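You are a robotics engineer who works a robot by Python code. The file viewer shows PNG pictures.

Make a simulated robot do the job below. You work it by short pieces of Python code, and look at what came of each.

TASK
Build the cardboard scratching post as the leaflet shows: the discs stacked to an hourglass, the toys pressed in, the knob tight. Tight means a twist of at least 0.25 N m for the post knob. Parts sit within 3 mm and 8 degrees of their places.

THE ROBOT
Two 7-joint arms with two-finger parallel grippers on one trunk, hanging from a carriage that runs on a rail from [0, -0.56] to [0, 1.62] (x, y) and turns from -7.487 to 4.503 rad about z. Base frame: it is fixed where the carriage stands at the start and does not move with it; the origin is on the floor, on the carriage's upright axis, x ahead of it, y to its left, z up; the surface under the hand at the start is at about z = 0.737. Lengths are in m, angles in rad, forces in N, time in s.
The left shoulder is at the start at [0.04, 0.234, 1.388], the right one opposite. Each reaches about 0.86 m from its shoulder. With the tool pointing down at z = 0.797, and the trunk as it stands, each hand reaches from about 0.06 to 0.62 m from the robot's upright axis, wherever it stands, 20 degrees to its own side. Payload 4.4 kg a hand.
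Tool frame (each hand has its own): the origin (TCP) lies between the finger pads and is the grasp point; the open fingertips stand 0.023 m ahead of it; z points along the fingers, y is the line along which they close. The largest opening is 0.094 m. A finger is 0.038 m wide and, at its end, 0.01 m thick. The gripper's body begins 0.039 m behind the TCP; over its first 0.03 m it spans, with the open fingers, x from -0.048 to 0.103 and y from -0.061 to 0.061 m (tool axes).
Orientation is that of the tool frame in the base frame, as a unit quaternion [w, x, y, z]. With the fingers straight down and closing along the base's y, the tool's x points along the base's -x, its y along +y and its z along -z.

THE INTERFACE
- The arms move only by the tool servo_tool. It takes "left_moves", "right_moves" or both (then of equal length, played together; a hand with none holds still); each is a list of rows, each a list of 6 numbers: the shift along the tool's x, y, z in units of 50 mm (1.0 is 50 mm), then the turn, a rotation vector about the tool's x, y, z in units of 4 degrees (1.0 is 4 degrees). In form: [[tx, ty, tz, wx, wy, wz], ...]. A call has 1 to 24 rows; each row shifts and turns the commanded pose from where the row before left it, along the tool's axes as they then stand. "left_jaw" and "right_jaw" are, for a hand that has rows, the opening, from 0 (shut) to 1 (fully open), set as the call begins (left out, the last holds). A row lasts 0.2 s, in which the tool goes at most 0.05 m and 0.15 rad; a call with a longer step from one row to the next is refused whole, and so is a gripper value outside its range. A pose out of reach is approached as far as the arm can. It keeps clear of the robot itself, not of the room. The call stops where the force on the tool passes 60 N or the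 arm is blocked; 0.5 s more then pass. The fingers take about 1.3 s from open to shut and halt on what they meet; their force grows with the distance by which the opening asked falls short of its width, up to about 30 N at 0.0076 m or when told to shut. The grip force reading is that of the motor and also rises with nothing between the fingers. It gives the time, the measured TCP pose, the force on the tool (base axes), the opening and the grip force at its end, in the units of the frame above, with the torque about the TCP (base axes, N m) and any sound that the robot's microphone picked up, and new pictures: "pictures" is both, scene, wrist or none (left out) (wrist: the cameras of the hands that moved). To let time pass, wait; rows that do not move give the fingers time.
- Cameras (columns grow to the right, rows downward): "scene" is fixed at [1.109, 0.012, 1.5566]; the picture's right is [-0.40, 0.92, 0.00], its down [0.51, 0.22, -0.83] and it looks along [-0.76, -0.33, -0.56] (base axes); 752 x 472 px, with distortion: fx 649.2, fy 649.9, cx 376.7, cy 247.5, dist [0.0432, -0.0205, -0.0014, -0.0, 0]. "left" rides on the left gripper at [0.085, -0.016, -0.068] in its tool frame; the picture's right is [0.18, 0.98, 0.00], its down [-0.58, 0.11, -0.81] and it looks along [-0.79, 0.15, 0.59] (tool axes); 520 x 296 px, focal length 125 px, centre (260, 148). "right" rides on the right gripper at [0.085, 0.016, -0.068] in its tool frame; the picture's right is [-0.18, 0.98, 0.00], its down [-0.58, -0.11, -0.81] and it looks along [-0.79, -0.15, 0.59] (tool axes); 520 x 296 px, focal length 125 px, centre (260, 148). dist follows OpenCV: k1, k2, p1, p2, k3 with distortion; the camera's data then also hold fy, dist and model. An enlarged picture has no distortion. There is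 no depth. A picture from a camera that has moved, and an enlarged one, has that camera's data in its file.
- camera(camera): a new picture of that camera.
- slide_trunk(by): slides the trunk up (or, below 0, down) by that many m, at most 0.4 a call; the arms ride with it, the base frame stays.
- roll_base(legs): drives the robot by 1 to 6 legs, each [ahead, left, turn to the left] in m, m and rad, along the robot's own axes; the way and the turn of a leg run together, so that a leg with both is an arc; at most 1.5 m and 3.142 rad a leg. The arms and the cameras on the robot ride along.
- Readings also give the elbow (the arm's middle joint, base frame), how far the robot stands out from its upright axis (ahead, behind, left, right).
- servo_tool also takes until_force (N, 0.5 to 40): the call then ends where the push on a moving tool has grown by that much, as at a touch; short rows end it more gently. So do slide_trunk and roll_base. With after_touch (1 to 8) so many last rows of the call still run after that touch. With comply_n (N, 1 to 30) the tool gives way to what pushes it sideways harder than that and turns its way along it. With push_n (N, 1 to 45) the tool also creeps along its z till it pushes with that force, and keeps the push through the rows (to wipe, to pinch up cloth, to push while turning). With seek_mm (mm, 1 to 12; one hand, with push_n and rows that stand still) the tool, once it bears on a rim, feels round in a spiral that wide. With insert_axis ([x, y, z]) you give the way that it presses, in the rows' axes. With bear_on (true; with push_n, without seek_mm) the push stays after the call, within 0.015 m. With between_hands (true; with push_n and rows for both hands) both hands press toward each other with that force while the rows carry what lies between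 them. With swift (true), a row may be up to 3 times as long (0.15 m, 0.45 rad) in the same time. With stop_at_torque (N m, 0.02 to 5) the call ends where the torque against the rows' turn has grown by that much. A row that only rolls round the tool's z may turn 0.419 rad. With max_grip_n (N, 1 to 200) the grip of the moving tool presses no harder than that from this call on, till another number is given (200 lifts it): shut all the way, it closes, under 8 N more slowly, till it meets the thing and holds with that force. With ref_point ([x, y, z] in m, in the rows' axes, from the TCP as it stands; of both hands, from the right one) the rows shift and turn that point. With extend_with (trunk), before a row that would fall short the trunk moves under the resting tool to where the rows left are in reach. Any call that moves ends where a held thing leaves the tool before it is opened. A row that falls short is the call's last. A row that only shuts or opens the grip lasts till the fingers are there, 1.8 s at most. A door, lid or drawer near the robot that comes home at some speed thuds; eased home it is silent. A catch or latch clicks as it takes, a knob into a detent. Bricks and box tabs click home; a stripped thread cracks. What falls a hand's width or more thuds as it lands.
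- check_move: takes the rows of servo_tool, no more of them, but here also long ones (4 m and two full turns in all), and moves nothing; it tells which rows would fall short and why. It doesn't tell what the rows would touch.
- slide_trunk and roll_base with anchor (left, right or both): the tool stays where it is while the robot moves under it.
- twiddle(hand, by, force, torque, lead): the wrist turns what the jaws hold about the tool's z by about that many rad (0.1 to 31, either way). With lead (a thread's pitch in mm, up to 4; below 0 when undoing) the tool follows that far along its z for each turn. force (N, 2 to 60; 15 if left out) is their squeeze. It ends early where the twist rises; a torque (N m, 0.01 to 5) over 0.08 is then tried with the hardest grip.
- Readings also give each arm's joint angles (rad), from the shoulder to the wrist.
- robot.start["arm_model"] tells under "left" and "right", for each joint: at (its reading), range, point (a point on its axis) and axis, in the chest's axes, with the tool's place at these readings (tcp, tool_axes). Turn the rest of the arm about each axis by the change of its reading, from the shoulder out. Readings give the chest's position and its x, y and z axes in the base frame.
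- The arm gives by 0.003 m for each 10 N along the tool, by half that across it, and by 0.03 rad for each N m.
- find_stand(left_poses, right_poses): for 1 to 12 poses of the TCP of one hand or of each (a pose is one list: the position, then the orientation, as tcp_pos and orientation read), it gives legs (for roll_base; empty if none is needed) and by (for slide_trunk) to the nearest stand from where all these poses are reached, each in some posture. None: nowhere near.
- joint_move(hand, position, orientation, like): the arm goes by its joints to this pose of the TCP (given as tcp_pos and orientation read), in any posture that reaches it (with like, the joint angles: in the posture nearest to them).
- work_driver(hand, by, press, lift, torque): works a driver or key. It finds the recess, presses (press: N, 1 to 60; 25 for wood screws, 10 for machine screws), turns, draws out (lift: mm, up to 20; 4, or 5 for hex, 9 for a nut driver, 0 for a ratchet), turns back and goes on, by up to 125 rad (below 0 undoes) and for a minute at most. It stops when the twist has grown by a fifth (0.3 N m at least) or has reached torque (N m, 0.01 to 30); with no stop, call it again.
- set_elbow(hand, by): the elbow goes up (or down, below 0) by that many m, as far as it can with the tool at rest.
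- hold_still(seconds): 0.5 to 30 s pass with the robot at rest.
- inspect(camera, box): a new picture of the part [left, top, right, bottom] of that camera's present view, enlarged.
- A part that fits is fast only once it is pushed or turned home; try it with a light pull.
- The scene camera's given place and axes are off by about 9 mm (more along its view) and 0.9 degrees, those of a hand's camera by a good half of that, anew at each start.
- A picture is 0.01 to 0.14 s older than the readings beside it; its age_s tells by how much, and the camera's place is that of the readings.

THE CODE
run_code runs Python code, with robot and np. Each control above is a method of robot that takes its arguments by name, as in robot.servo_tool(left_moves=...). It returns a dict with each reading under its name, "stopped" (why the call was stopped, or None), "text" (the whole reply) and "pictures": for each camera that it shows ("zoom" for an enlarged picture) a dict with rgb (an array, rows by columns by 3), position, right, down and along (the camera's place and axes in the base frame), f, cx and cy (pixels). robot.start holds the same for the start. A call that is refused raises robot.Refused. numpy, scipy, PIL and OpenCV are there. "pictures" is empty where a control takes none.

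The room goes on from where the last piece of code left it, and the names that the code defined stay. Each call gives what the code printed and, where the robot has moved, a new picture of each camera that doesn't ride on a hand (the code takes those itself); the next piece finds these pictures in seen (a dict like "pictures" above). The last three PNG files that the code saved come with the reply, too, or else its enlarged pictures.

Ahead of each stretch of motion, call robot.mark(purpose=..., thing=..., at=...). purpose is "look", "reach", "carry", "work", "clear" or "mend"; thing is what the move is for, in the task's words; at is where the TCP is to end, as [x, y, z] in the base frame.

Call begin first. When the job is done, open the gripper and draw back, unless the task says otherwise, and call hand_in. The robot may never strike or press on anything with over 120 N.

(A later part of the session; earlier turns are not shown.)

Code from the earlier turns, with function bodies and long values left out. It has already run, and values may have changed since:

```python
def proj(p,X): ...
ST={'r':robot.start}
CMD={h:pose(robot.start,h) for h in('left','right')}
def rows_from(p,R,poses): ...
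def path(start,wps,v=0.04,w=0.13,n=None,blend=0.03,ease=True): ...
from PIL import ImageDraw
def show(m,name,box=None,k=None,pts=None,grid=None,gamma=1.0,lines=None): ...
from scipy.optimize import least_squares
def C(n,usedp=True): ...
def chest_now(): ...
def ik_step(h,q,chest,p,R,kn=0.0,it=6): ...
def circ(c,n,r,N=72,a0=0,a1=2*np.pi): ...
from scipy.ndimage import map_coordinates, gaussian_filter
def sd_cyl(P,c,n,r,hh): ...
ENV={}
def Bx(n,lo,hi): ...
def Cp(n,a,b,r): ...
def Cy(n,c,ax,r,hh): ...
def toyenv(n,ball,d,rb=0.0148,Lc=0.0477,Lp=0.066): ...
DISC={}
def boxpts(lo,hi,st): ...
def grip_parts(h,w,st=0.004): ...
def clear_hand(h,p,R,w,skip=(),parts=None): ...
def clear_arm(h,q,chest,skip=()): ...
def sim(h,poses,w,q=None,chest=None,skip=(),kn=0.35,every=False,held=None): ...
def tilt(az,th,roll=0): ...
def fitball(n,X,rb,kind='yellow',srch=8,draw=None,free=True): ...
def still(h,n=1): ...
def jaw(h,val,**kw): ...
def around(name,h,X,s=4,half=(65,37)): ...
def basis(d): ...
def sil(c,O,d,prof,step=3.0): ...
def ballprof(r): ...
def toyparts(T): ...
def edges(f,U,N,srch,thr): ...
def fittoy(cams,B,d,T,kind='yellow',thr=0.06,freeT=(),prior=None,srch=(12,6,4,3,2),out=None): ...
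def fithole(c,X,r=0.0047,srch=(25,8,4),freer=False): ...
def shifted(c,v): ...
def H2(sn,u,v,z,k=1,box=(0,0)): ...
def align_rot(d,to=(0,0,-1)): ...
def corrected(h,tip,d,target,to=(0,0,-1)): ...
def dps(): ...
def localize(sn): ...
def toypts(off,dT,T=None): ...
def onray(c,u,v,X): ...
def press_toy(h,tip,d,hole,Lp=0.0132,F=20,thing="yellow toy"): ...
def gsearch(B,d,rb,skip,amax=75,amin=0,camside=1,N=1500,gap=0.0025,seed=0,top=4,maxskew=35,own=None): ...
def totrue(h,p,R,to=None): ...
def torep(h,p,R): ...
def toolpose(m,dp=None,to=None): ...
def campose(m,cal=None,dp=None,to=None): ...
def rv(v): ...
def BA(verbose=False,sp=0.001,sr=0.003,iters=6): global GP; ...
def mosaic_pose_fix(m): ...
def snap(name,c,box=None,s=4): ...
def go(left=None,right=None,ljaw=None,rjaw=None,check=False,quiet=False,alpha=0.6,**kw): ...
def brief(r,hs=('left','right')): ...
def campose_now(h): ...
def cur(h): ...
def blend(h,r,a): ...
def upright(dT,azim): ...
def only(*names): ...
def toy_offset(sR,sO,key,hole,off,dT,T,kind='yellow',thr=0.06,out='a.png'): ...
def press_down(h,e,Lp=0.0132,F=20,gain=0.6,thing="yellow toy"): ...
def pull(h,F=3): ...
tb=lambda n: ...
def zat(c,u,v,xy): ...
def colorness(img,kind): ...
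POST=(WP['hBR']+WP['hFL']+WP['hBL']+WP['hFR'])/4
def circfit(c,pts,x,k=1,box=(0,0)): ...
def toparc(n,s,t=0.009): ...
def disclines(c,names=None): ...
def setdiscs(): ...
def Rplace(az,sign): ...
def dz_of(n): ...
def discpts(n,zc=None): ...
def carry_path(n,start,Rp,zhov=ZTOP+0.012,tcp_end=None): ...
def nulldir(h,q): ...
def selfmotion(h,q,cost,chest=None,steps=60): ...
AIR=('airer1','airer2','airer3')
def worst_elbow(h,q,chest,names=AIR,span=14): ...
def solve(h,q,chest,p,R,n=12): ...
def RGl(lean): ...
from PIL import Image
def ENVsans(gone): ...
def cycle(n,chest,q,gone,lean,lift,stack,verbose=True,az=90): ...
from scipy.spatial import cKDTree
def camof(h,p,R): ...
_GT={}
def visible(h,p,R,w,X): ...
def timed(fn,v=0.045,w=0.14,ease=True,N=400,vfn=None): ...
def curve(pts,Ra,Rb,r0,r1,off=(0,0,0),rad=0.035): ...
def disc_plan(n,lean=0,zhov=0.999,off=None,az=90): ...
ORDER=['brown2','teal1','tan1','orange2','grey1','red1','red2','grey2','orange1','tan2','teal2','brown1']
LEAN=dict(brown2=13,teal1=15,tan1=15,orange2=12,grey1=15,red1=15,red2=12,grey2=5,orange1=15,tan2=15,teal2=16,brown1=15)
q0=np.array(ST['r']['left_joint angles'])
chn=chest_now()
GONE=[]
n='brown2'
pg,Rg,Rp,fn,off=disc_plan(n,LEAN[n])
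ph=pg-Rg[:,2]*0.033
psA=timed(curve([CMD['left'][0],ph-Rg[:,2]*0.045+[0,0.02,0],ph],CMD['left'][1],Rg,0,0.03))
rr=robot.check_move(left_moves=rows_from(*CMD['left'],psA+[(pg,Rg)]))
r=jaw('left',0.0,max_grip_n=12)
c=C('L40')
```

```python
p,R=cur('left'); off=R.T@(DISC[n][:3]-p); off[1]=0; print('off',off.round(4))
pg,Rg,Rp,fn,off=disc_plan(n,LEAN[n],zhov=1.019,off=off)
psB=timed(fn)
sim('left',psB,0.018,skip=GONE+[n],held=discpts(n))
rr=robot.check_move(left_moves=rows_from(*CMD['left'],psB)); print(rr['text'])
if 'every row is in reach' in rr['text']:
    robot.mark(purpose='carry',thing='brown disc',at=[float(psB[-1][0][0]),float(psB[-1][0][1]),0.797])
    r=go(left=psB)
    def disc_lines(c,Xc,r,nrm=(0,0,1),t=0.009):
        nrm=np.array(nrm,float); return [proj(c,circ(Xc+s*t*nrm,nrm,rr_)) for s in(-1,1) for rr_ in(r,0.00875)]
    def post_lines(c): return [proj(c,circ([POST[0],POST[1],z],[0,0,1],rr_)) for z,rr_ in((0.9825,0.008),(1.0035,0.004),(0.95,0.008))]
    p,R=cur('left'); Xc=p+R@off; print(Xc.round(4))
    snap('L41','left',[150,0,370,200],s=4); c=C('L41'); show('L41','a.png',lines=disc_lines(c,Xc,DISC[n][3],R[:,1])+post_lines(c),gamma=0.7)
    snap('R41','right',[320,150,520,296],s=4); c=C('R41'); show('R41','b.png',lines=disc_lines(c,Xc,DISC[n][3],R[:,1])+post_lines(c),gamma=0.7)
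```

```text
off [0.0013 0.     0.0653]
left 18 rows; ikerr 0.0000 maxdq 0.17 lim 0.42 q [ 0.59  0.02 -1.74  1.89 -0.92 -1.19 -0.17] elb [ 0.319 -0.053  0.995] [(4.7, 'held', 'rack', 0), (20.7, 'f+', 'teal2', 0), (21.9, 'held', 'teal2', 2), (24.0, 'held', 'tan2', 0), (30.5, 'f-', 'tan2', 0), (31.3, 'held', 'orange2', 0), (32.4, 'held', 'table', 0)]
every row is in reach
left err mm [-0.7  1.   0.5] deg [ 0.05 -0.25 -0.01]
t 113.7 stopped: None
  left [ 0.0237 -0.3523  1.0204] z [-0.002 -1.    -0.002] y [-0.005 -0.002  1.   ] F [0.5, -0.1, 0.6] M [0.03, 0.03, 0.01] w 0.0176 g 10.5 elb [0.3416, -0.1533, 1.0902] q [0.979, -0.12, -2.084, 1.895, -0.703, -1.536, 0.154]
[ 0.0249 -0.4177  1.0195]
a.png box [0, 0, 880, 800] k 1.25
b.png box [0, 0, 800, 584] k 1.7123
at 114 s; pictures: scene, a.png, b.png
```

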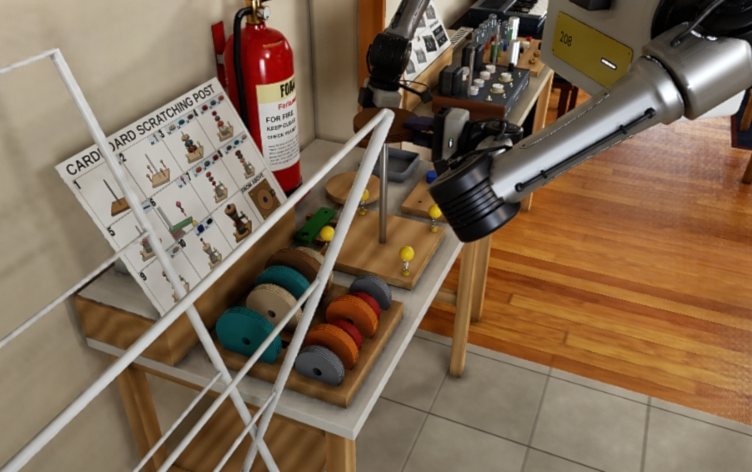

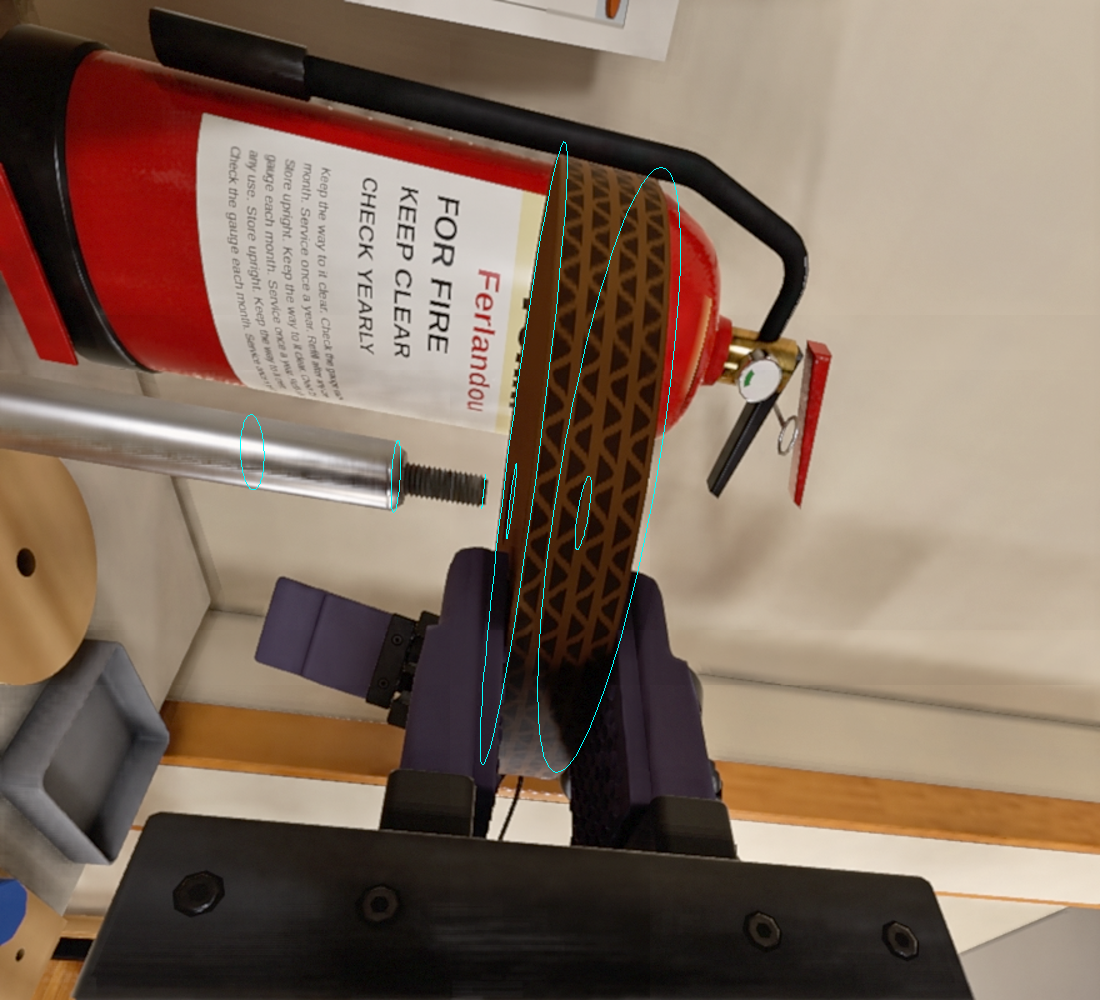

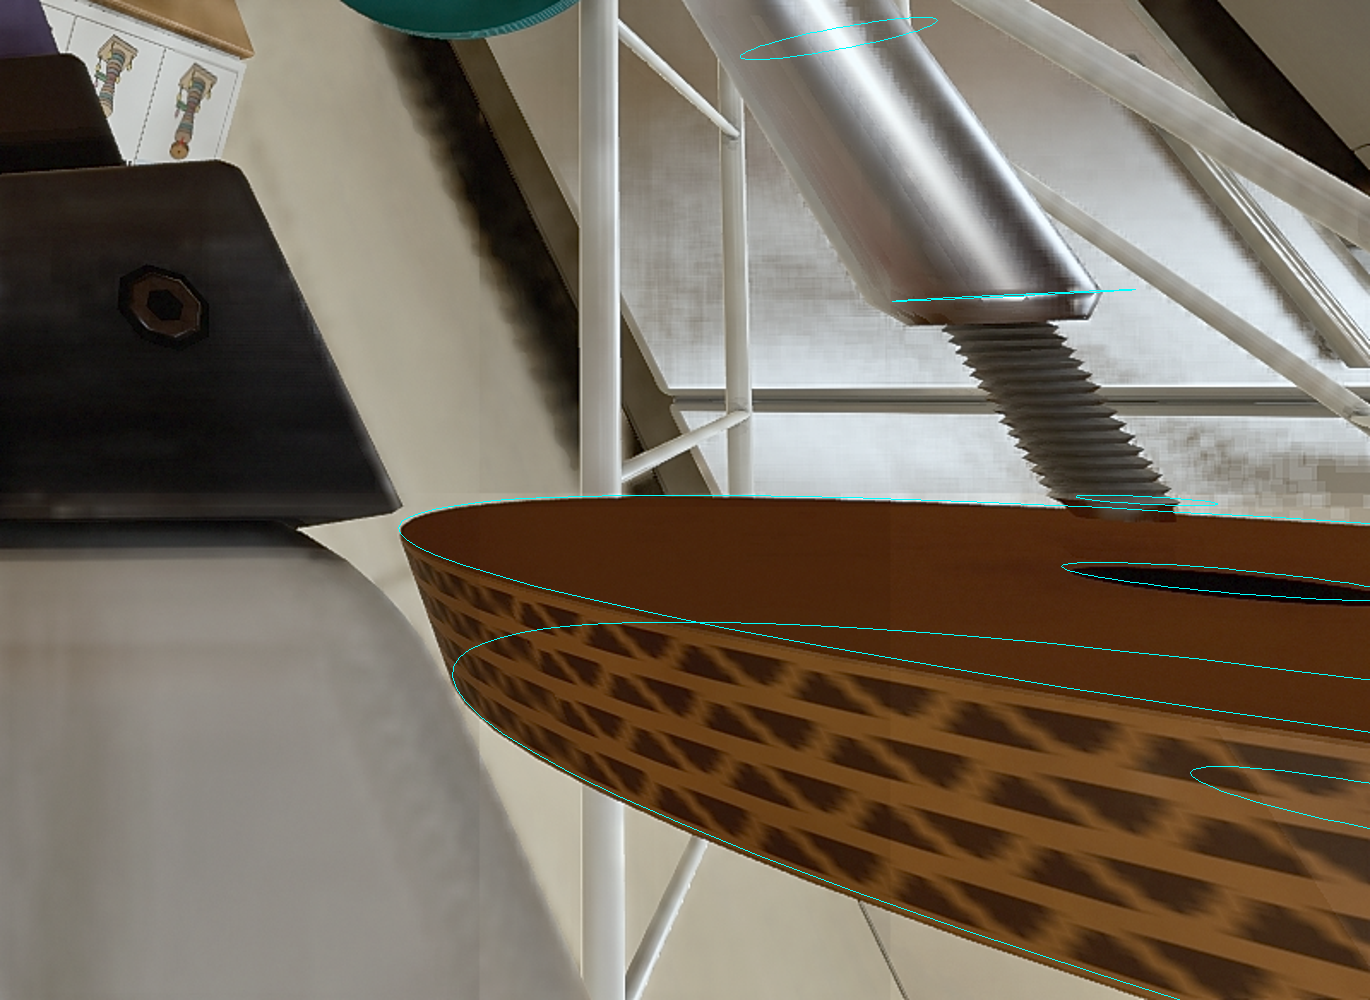

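```python
def cedges(img,U,N,srch,thr=0.02,sig=1.0):
    """strongest colour step along each normal"""
    s=np.arange(-srch,srch+0.01,0.25); Pp=U[:,None]+s[None,:,None]*N[:,None]; g=0
    for k in range(3):
        v=map_coordinates(img[k],[Pp[...,1]-0.5,Pp[...,0]-0.5],order=1,mode='nearest'); g=g+np.gradient(v,0.25,axis=1)**2
    g=np.sqrt(g); j=(g*np.exp(-0.5*(s/(1.2*srch))**2)).argmax(1); E=Pp[np.arange(len(j)),j]
    ok=(g.max(1)>thr)&(j>0)&(j<len(s)-1)&(U.min(1)>srch+2)&(U[:,0]<img[0].shape[1]-srch-2)&(U[:,1]<img[0].shape[0]-srch-2)
    return E,ok
def prep(c,sig=1.0): return [gaussian_filter(np.sqrt(c['rgb'][...,k].astype(np.float32)+8)/16,sig) for k in range(3)]
def occl(c,X,hands):
    """True where the gripper parts hide X; hands: list of (h,p,R,w)"""
    bad=np.zeros(len(X),bool)
    for h,p,R,w in hands:
        key=(h,round(w,3))
        if key not in _GT:
            o=grip_parts(h,key[1]); _GT[key]=cKDTree(np.vstack([o[k] for k in o if k!='cam']))
        t=np.linspace(0.15,1.0,50)[None,:,None]; Q=((c['position']+t*(X-c['position'])[:,None])-p)@R
        bad|=_GT[key].query(Q.reshape(-1,3),distance_upper_bound=0.01)[0].reshape(len(X),-1).min(1)<0.004
    return bad
def ringpts(c,O,d,r,s,N=90):
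    d_,a,b=basis(d); t=np.linspace(0,2*np.pi,N,endpoint=False); L=np.stack([np.full(N,s),r*np.cos(t),r*np.sin(t)],1); U=proj(c,O+L@np.stack([d_,a,b])); T=np.roll(U,-1,0)-np.roll(U,1,0); T/=np.linalg.norm(T,axis=1)[:,None]
    return L,np.stack([T[:,1],-T[:,0]],1)
def fit_on_post(sn,Xc,nrm,r,t=0.009,w=0.018,srch=(14,7,3),zlo=0.93,out=None,holder='left',rh=0.00875,fixpost=False):
    cs=[C(s) for s in sn]; ims=[prep(c) for c in cs]; hands=[(h,*cur(h),ST['r'][h+'_gripper_width']) for h in('left','right')]
    d0,a0,b0=basis(nrm); x=np.zeros(7+3*len(cs)); P0=np.array([POST[0],POST[1],0.])
    sg=np.array([0.004]*3+[0.02]*2+[0.0001 if fixpost else 0.0007]*2+[0.001]*(3*len(cs)))
    def model(x):
        d=d0+x[3]*a0+x[4]*b0; d/=np.linalg.norm(d); return Xc+x[:3],d,P0+[x[5],x[6],0],[dict(c,position=c['position']+x[7+3*i:10+3*i]) for i,c in enumerate(cs)]
    Bz=np.stack(basis([0,0,1.]))
    for sr in srch:
        O,d,P,cc=model(x); Bd=np.stack(basis(d)); ob=[]; Rfix=Bd.copy()
        for i,c in enumerate(cc):
            L,N=sil(c,O,d,[(-t,r),(t,r)],step=4); X=O+L@Bd; E,ok=cedges(ims[i],proj(c,X),N,sr); ok&=~occl(c,X,hands); ob.append((i,'d',L[ok],N[ok],E[ok],1.0))
            h_=(c['position']-O)@d
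            if abs(h_)>t+0.012:
                L,N=ringpts(c,O,d,rh,np.sign(h_)*t,60); X=O+L@Bd; E,ok=cedges(ims[i],proj(c,X),N,min(sr,4)); ok&=~occl(c,X,hands)
                if sr<10 and (O[2]-t>1.007): ob.append((i,'d',L[ok],N[ok],E[ok],1.0))
            L,N=sil(c,P,[0,0,1.],[(zlo,0.008),(0.9822,0.008)],step=2); X=P+L@Bz; E,ok=cedges(ims[i],proj(c,X),N,sr,0.012); ok&=(L[:,0]>zlo+0.001)&(L[:,0]<0.9812)&~occl(c,X,hands); ob.append((i,'p',L[ok],N[ok],E[ok],1.0))
        def res(x):
            O,d,P,cc=model(x); Bd=Rfix@align_rot(Rfix[0],d).T
            return np.concatenate([wt*((proj(cc[i],(O+L@Bd) if k=='d' else (P+L@Bz))-E)*N).sum(1) for i,k,L,N,E,wt in ob if len(L)]+[3*x/sg])
        f=least_squares(res,x,loss='cauchy',f_scale=max(1.0,sr/5),x_scale=sg); x=f.x
    O,d,P,cc=model(x); rs=res(x)[:-len(x)]
    print('disc-post mm',((O-P)[:2]*1000).round(2),'z',O[2].round(4),'nrm',d.round(3),'shift',(x[:3]*1000).round(1),'post',(x[5:7]*1000).round(1),'cams',(x[7:]*1000).round(1),'n',[len(o[2]) for o in ob],'med',np.median(np.abs(rs)).round(2))
    if out:
        ims_=[]
        for i,c in enumerate(cc):
            im=Image.fromarray((255*(c['rgb']/255.)**0.7).astype(np.uint8)); dr=ImageDraw.Draw(im)
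            for ln in [proj(c,circ(O+s*t*d,d,q_)) for s in(-1,1) for q_ in(r,rh)]+[proj(c,circ(P+[0,0,z],[0,0,1],q_)) for z,q_ in((0.9825,0.008),(1.0035,0.004),(0.95,0.008))]: dr.line([tuple(a) for a in ln],fill=(0,255,255))
            for j,k,L,N,E,wt in ob:
                if j==i:
                    for e in E: dr.point(tuple(e),fill=(255,0,0))
            ims_.append(im)
        W=sum(i.width for i in ims_); Hh=max(i.height for i in ims_); M=Image.new('RGB',(W,Hh)); x0=0
        for im in ims_: M.paste(im,(x0,0)); x0+=im.width
        M.save(out)
    return O,d,P,x
O,d,P,x=fit_on_post(['L41','R41'],Xc,R[:,1],DISC[n][3],out='a.png')
```

```text
disc-post mm [0.7  4.19] z 1.0196 nrm [ 0.001 -0.005  1.   ] shift [-2.3  1.1  0.1] post [-3.7 -2. ] cams [ 0.1  4.6  0.2 -3.2 -0.  -0.6] n [162, 161, 119, 39, 174] med 0.3
at 114 s; pictures: a.png
```

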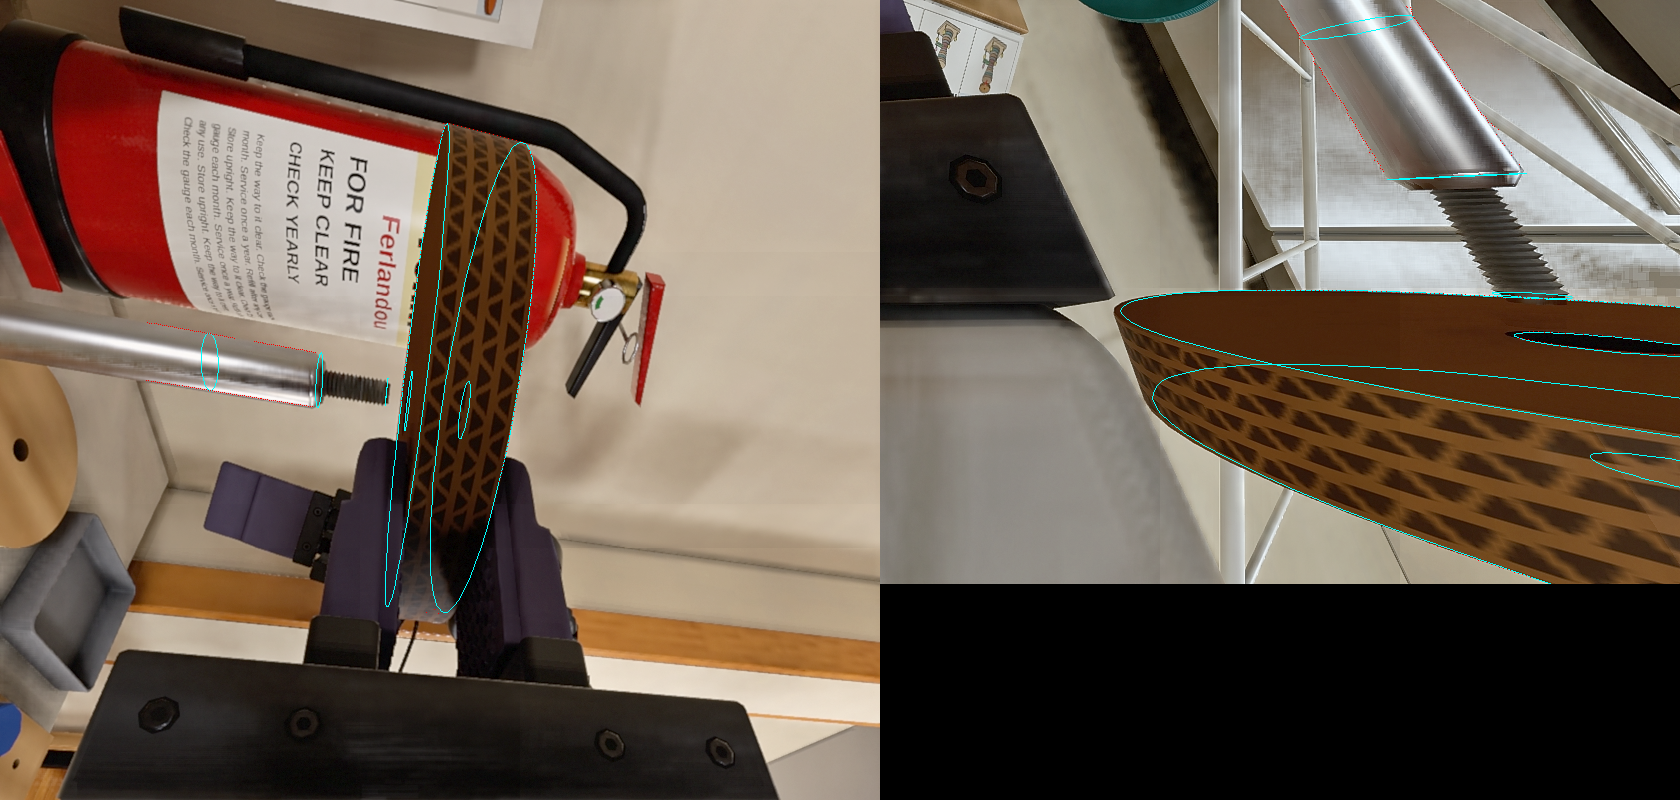

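```python
RP=0.008
def fit_on_post(sn,Xc,nrm,r,t=0.009,srch=(14,7,3),zlo=0.90,out=None,rh=0.00875,spost=0.0007,scam=0.0008,hole=True,quiet=False):
    cs=[C(s) for s in sn]; ims=[prep(c) for c in cs]; hands=[(h,*cur(h),ST['r'][h+'_gripper_width']) for h in('left','right')]
    d0,a0,b0=basis(nrm); x=np.zeros(11+3*len(cs)); P0=np.array([POST[0],POST[1],0.])
    sg=np.array([0.003]*3+[0.01]*2+[spost]*2+[0.0005,0.0003,0.0005,0.0003]+[scam]*(3*len(cs)))
    def model(x):
        d=d0+x[3]*a0+x[4]*b0; d/=np.linalg.norm(d); return Xc+x[:3],d,P0+[x[5],x[6],0],[dict(c,position=c['position']+x[11+3*i:14+3*i]) for i,c in enumerate(cs)]
    Bz=np.stack(basis([0,0,1.]))
    def pts(k,L,x,O,Bd,P):
        if k=='d': return O+(L*[1+x[8]/t,1+x[7]/r,1+x[7]/r])@Bd
        if k=='h': return O+(L*[1+x[8]/t,1+x[9]/rh,1+x[9]/rh])@Bd
        return P+(L*[1,1+x[10]/RP,1+x[10]/RP])@Bz
    for sr in srch:
        O,d,P,cc=model(x); Bd=np.stack(basis(d)); ob=[]; Rfix=Bd.copy()
        for i,c in enumerate(cc):
            L,N=sil(c,O,d,[(-t,r),(t,r)],step=3); X=pts('d',L,x,O,Bd,P); E,ok=cedges(ims[i],proj(c,X),N,sr); ok&=~occl(c,X,hands)
            if O[2]-t<1.006:
                v=X-c['position']; v2=v[:,:2]/np.linalg.norm(v[:,:2],axis=1)[:,None]; ok&=np.abs(v2[:,0]*(P[1]-c['position'][1])-v2[:,1]*(P[0]-c['position'][0]))>0.011
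            side=np.abs(L[:,0])<t*0.98
            ob.append((i,'d',L[ok&side],N[ok&side],E[ok&side],1.0)); ob.append((i,'d',L[ok&~side],N[ok&~side],E[ok&~side],1.0))
            h_=(c['position']-O)@d
            if hole and abs(h_)>t+0.012 and sr<10 and O[2]-t>1.007:
                L,N=ringpts(c,O,d,rh,np.sign(h_)*t,60); X=pts('h',L,x,O,Bd,P); E,ok=cedges(ims[i],proj(c,X),N,min(sr,4)); ok&=~occl(c,X,hands); ob.append((i,'h',L[ok],N[ok],E[ok],0.7))
            L,N=sil(c,P,[0,0,1.],[(zlo,RP),(0.9822,RP)],step=2); X=pts('p',L,x,O,Bd,P); E,ok=cedges(ims[i],proj(c,X),N,sr*1.5 if sr>10 else sr,0.012); ok&=(L[:,0]>zlo+0.001)&(L[:,0]<min(0.9812,O[2]-t-0.006))&~occl(c,X,hands); ob.append((i,'p',L[ok],N[ok],E[ok],1.5))
        ob=[o for o in ob if len(o[2])>2]
        def raw(x):
            O,d,P,cc=model(x); Bd=Rfix@align_rot(Rfix[0],d).T
            return [((proj(cc[i],pts(k,L,x,O,Bd,P))-E)*N).sum(1) for i,k,L,N,E,wt in ob]
        fs=max(1.0,sr/4)
        for it in range(6):
            W=[o[5]/np.sqrt(1+(e/fs)**2)*min(1,np.sqrt(12/len(e))) for o,e in zip(ob,raw(x))] if it else [o[5]*min(1,np.sqrt(12/len(o[2])))/3 for o in ob]
            x=least_squares(lambda x:np.concatenate([w*e for w,e in zip(W,raw(x))]+[x/sg]),x,x_scale=sg,max_nfev=5).x
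    O,d,P,cc=model(x); rs=raw(x)
    print('disc-post mm',((O-P)[:2]*1000).round(2),'z',O[2].round(4),'nrm',d.round(3),'shift',(x[:3]*1000).round(1),'post',(x[5:7]*1000).round(1),'dr,dt,drh,drp',(x[7:11]*1000).round(2),'cams',(x[11:]*1000).round(1))
    if not quiet: print('   ',[(o[0],o[1],len(e),np.median(np.abs(e)).round(2)) for o,e in zip(ob,rs)])
    if out:
        ims_=[]
        for i,c in enumerate(cc):
            im=Image.fromarray((255*(c['rgb']/255.)**0.7).astype(np.uint8)); dr=ImageDraw.Draw(im)
            for ln in [proj(c,circ(O+s*(t+x[8])*d,d,q_)) for s in(-1,1) for q_ in(r+x[7],rh+x[9])]+[proj(c,circ(P+[0,0,z],[0,0,1],q_)) for z,q_ in((0.9825,RP+x[10]),(1.0035,0.004),(0.95,RP+x[10]))]: dr.line([tuple(a) for a in ln],fill=(0,255,255))
            for j,k,L,N,E,wt in ob:
                if j==i:
                    for e in E: dr.point(tuple(e),fill=(255,0,0))
            ims_.append(im)
        W=sum(i.width for i in ims_); Hh=max(i.height for i in ims_); M=Image.new('RGB',(W,Hh)); x0=0
        for im in ims_: M.paste(im,(x0,0)); x0+=im.width
        M.save(out)
    return O,d,P,x
O,d,P,x=fit_on_post(['L41','R41'],Xc,R[:,1],DISC[n][3],out='a.png')
```

```text
disc-post mm [-1.84  3.41] z 1.0191 nrm [-0.003 -0.     1.   ] shift [-1.5  1.3 -0.4] post [-0.4 -1.1] dr,dt,drh,drp [ 0.24 -0.19 -0.1  -0.18] cams [ 0.2  0.3  0.4  0.4  1.  -0.4]
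    [(0, 'd', 32, np.float64(0.03)), (0, 'd', 195, np.float64(0.23)), (0, 'p', 271, np.float64(0.53)), (1, 'd', 184, np.float64(0.2)), (1, 'h', 46, np.float64(0.15)), (1, 'p', 169, np.float64(0.71))]
at 114 s; pictures: a.png
```

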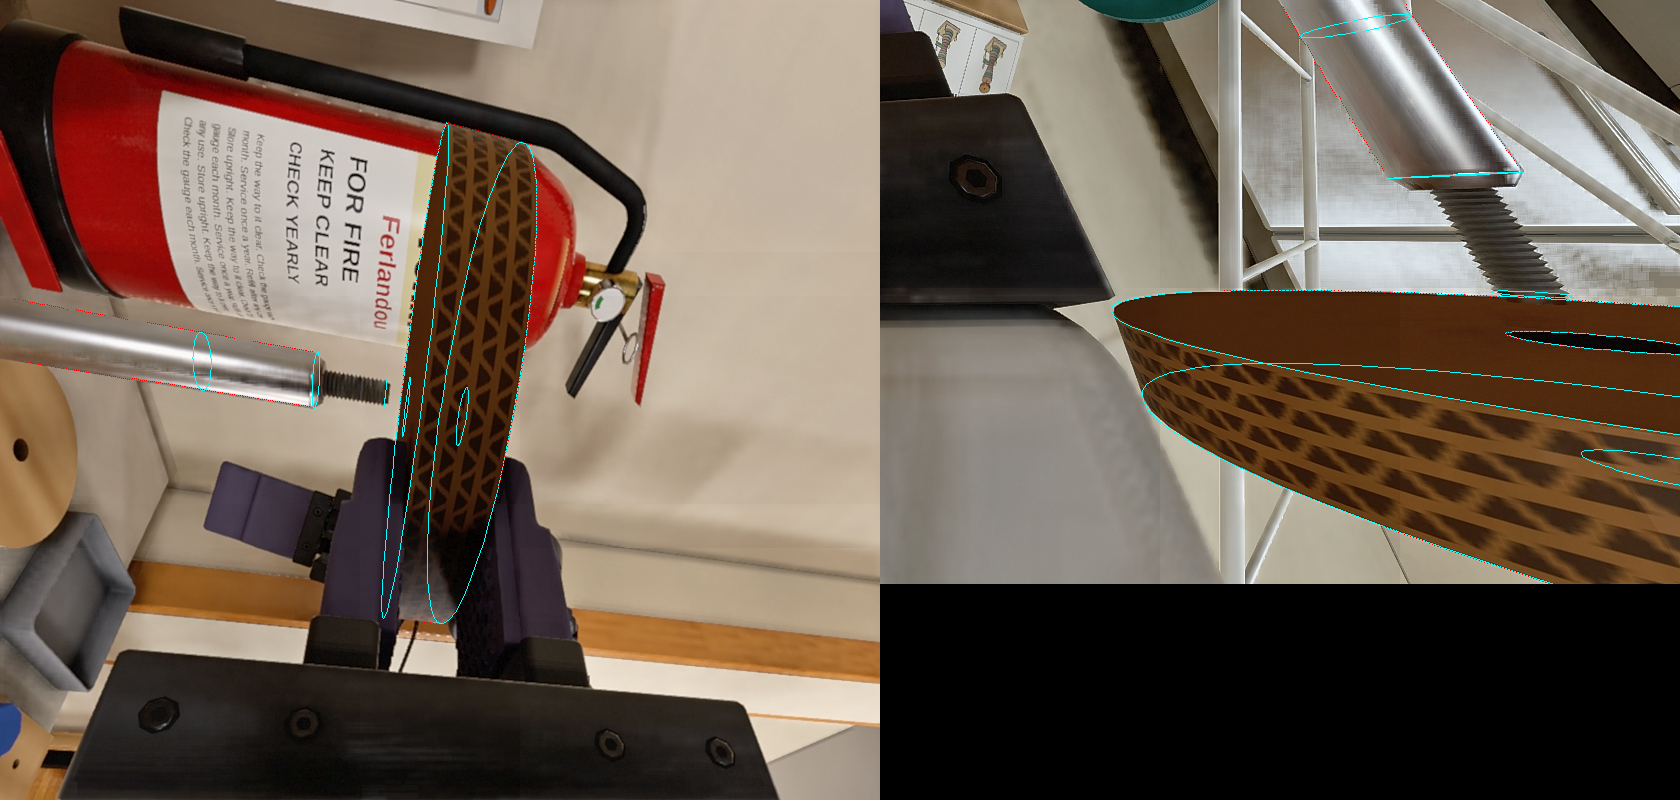

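```python
p,R=cur('left'); pt=p+x[11:14]; offm=R.T@(O-pt); print('in hand',offm.round(4))
POST=np.array([POST[0]+x[5]*0.6,POST[1]+x[6]*0.6]+list(POST[2:]))
tgt=p-np.r_[(O-P)[:2],0]; tgt[2]=p[2]+(0.9970-O[2])
ps=[(np.r_[tgt[:2],p[2]-0.004],Rp),(tgt,Rp)]
r=go(left=ps)
p,R=cur('left'); Xc=p+R@offm
snap('L42','left',[150,0,370,200],s=4); snap('R42','right',[320,150,520,296],s=4)
O,d,P,x=fit_on_post(['L42','R42'],Xc,R[:,1],DISC[n][3],out='a.png')
```

```text
in hand [-0.0004 -0.0008  0.0643]
left err mm [ 0.2  0.3 -0. ] deg [ 0.05 -0.12  0.02]
t 114.5 stopped: None
  left [ 0.0251 -0.3553  0.997 ] z [-0.002 -1.    -0.002] y [-0.002 -0.002  1.   ] F [-0.6, 1.1, -0.4] M [0.04, -0.02, -0.02] w 0.0176 g 10.7 elb [0.3384, -0.1528, 1.0861] q [0.958, -0.12, -2.115, 1.838, -0.73, -1.515, 0.202]
disc-post mm [-0.67  1.59] z 0.9978 nrm [ 0.    -0.002  1.   ] shift [-0.1  0.9  1.3] post [ 0.4 -1.2] dr,dt,drh,drp [ 0.15 -0.21 -0.   -0.2 ] cams [-0.9  1.2 -0.1  0.4  0.3  0. ]
    [(0, 'd', 32, np.float64(0.18)), (0, 'd', 158, np.float64(0.17)), (0, 'p', 260, np.float64(0.56)), (1, 'd', 162, np.float64(0.15)), (1, 'p', 168, np.float64(0.47))]
at 114 s; pictures: scene, a.png
```

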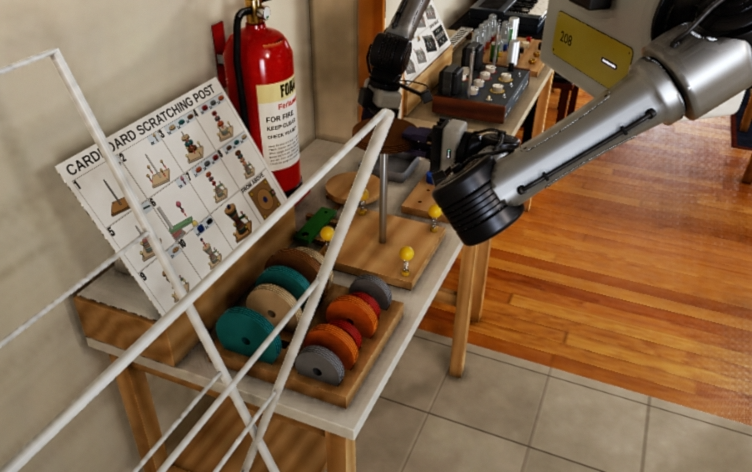

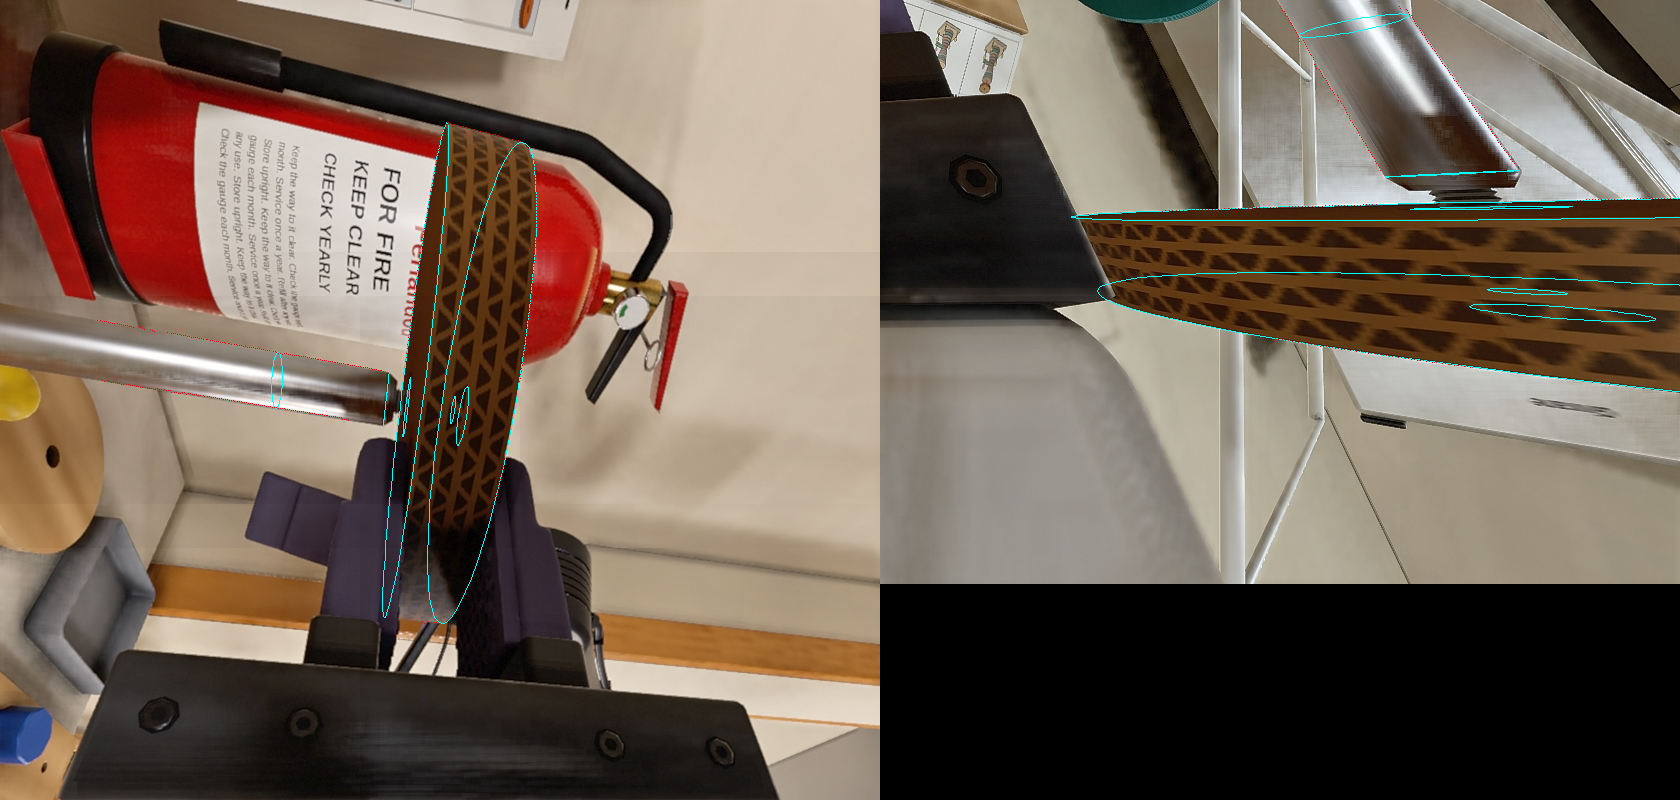

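```python
tgt=CMD['left'][0]-np.r_[(O-P)[:2],0]
ps=[(tgt+[0,0,-0.001],Rp)]+[(np.r_[tgt[:2],z],Rp) for z in(0.991,0.986,0.981)]
r=go(left=ps,until_force=6)
if not r['stopped']:
    ps=path((np.r_[tgt[:2],0.981],Rp),[(np.r_[tgt[:2],0.88],Rp)],v=0.03)
    r=go(left=ps)
snap('L43','left',[100,0,370,200],s=4); snap('R43','right',[280,0,520,200],s=4)
show('L43','a.png'); show('R43','b.png')
```

```text
left err mm [-0.5  1.5  0.5] deg [ 0.05 -0.01  0.05]
t 115.8 stopped: None
  left [ 0.0256 -0.3555  0.9824] z [ 0.001 -1.    -0.002] y [ 0.    -0.002  1.   ] F [0.0, 1.3, 0.0] M [0.01, 0.0, 0.0] w 0.0176 g 10.7 elb [0.3377, -0.1457, 1.077] q [0.935, -0.119, -2.129, 1.791, -0.756, -1.491, 0.232]
left err mm [-0.2  0.6  0.3] deg [-0.07 -0.11 -0.01]
t 117.2 stopped: None
  left [ 0.0262 -0.3566  0.881 ] z [-0.002 -1.     0.001] y [-0.002  0.001  1.   ] F [-0.3, 4.8, 0.2] M [-0.04, 0.01, -0.03] w 0.0176 g 10.9 elb [0.3051, -0.1123, 1.0253] q [0.754, -0.117, -2.171, 1.484, -0.934, -1.361, 0.396]
a.png box [0, 0, 1080, 800] k 1.25
b.png box [0, 0, 960, 800] k 1.25
at 117 s; pictures: scene, a.png, b.png
```

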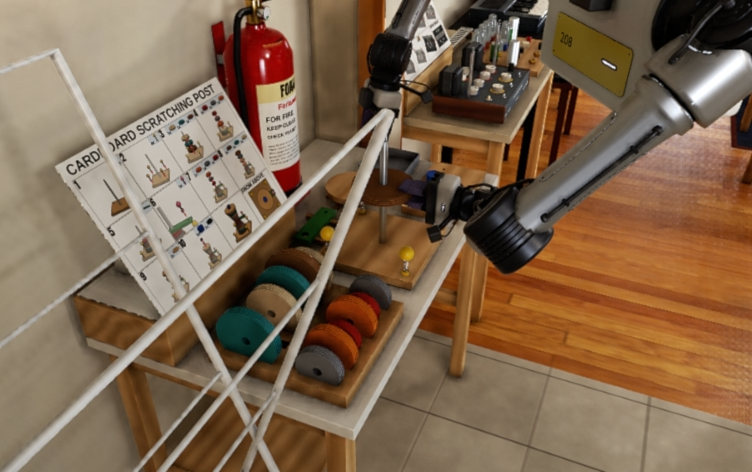

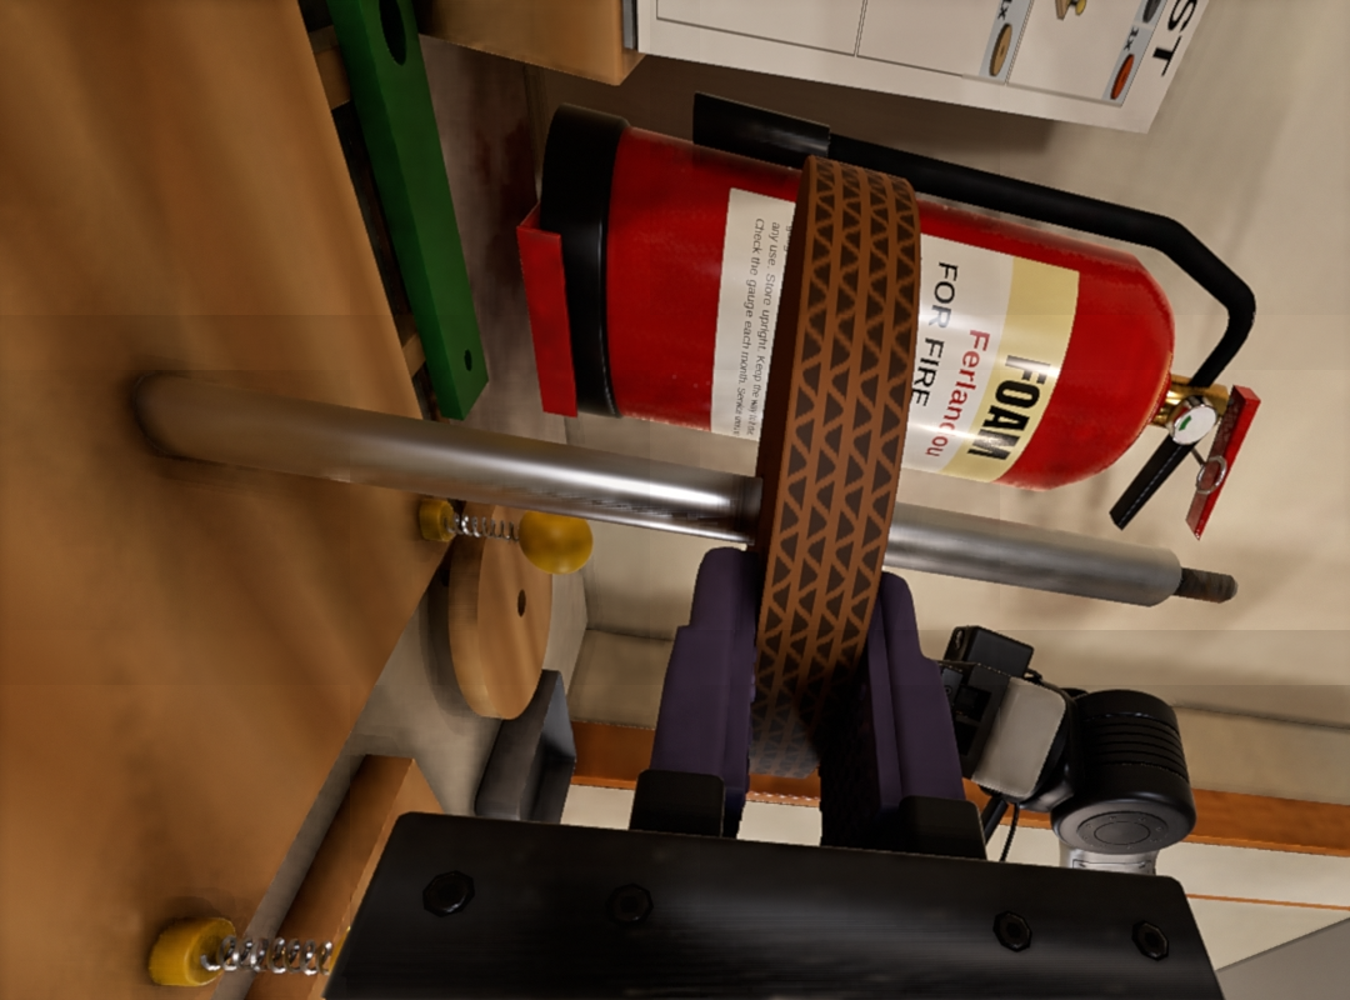

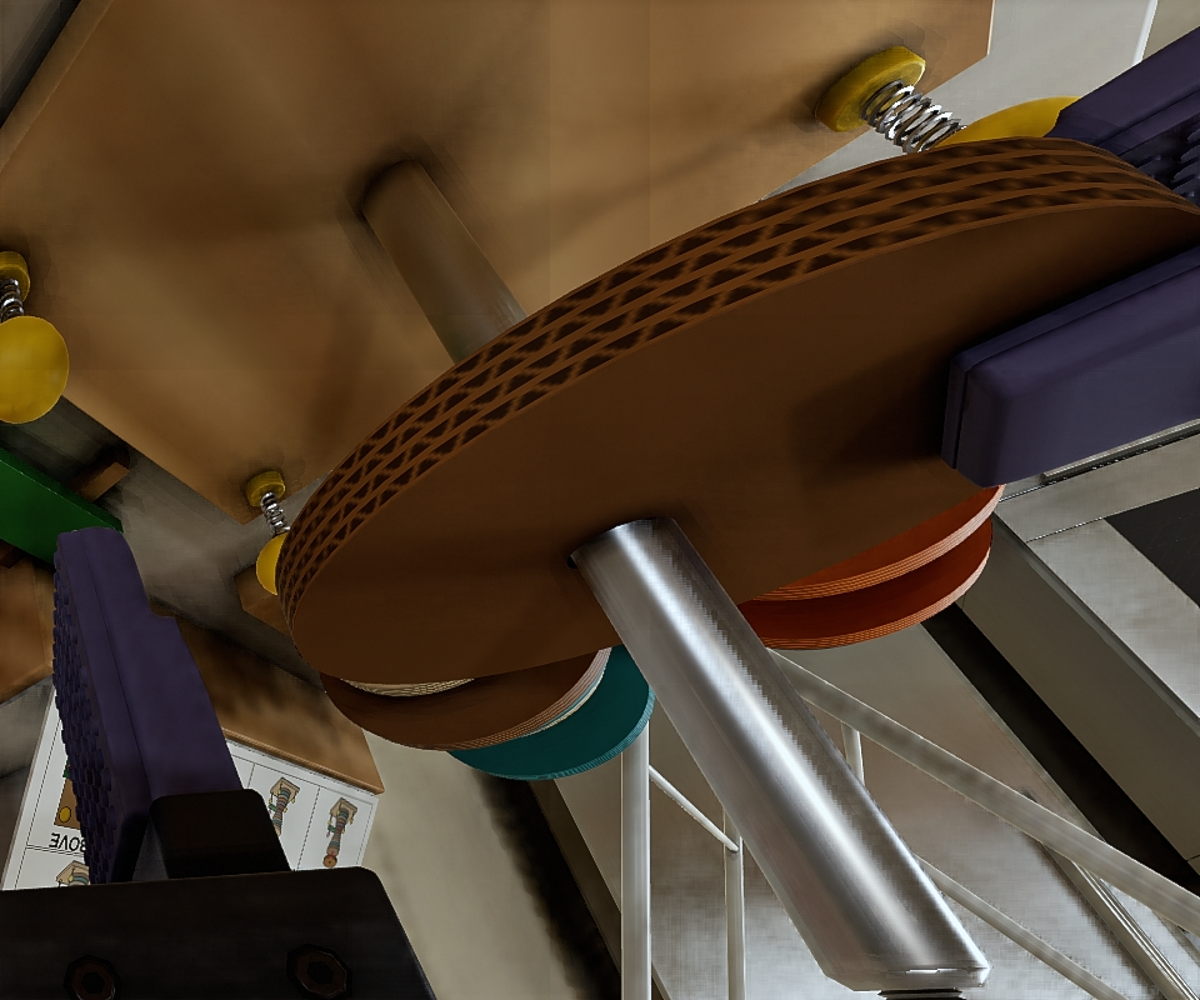

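```python
STACK=0.7433; PLACED=[]
def zrel(): return max(0.797,STACK+0.032)
def seat(n):
    global STACK
    GONE.append(n); ENV.pop(n,None); PLACED.append(n)
    ENV['s_'+n]=(lambda z0,rr: (lambda Q: np.maximum(np.linalg.norm(Q[:,:2]-POST[:2],axis=1)-rr,np.abs(Q[:,2]-z0)-0.009)))(STACK+0.009,DISC[n][3]); STACK+=0.018
def to_disc(n,start,back=0.034):
    pg,Rg,Rp_,fn,off=disc_plan(n,LEAN[n]); ph=pg-Rg[:,2]*0.033; p0,R0=start
    zc=max(0.895,ph[2]+0.035,min(p0[2],0.95))
    a=p0+[0,back+0.004,0]; b=np.array([p0[0]+0.045,a[1]+0.005,max(0.865,p0[2]+0.01)]) 
    up=ph-Rg[:,2]*0.03
    mid=np.array([0.5*(b[0]+up[0]),0.45*b[1]+0.55*up[1],zc])
    pts=[p0,a]+([a+[0.002,0.002,0.04]] if p0[2]<0.84 else [])+[b,mid,up,ph]
    return timed(curve(pts,R0,Rg,0.075 if p0[2]<0.84 else 0.045,0.02,rad=0.02)),pg,Rg
p=CMD['left'][0]; xy=np.array([p[0],-0.3550])
psC=path(CMD['left'],[(np.r_[xy,0.86],Rp),(np.r_[xy,zrel()],Rp)],v=0.03)
sim('left',psC,0.018,skip=[n,'post'],held=discpts(n))
r=go(left=psC)
snap('L44','left',[100,0,420,220],s=3); show('L44','a.png')
psA,pg2,Rg2=to_disc('teal1',CMD['left'])
q=sim('left',psA,0.030,skip=[n])
```

```text
left 4 rows; ikerr 0.0000 maxdq 0.13 lim 0.31 q [ 0.47 -0.1  -1.96  1.12 -1.31 -1.11  0.55] elb [ 0.256 -0.04   0.972] [(5.6, 'body', 'base', 3), (13.1, 'cam', 'TFL', 1), (14.9, 'cam', 'base', 3), (28.2, 'body', 'table', 3), (28.7, 'box', 'TFR', 3), (30.1, 'f-', 'base', 3), (35.6, 'box', 'base', 3)]
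left err mm [-0.1  0.5 -0.9] deg [-0.2   0.34  0.07]
t 118.3 stopped: None
  left [ 0.0256 -0.3551  0.7964] z [ 0.001 -1.     0.004] y [0.006 0.004 1.   ] F [-0.3, 0.5, -0.8] M [0.05, 0.0, -0.01] w 0.0176 g 10.1 elb [0.2624, -0.0696, 0.9872] q [0.56, -0.141, -2.129, 1.127, -1.15, -1.223, 0.597]
a.png box [0, 0, 960, 660] k 1.4583
left 17 rows; ikerr 0.0000 maxdq 0.21 lim 0.33 q [ 0.67 -0.07 -0.82  1.14  0.41 -1.4   0.08] elb [ 0.325 -0.101  1.029] [(7.9, 'f-', 'brown1', 16), (12.5, 'f+', 'teal1', 16), (12.5, 'f-', 'teal1', 16), (20.8, 'body', 'base', 0), (24.1, 'f+', 'tan2', 16), (25.8, 'f-', 'base', 0), (28.9, 'body', 'table', 0)]
at 118 s; pictures: scene, a.png
```

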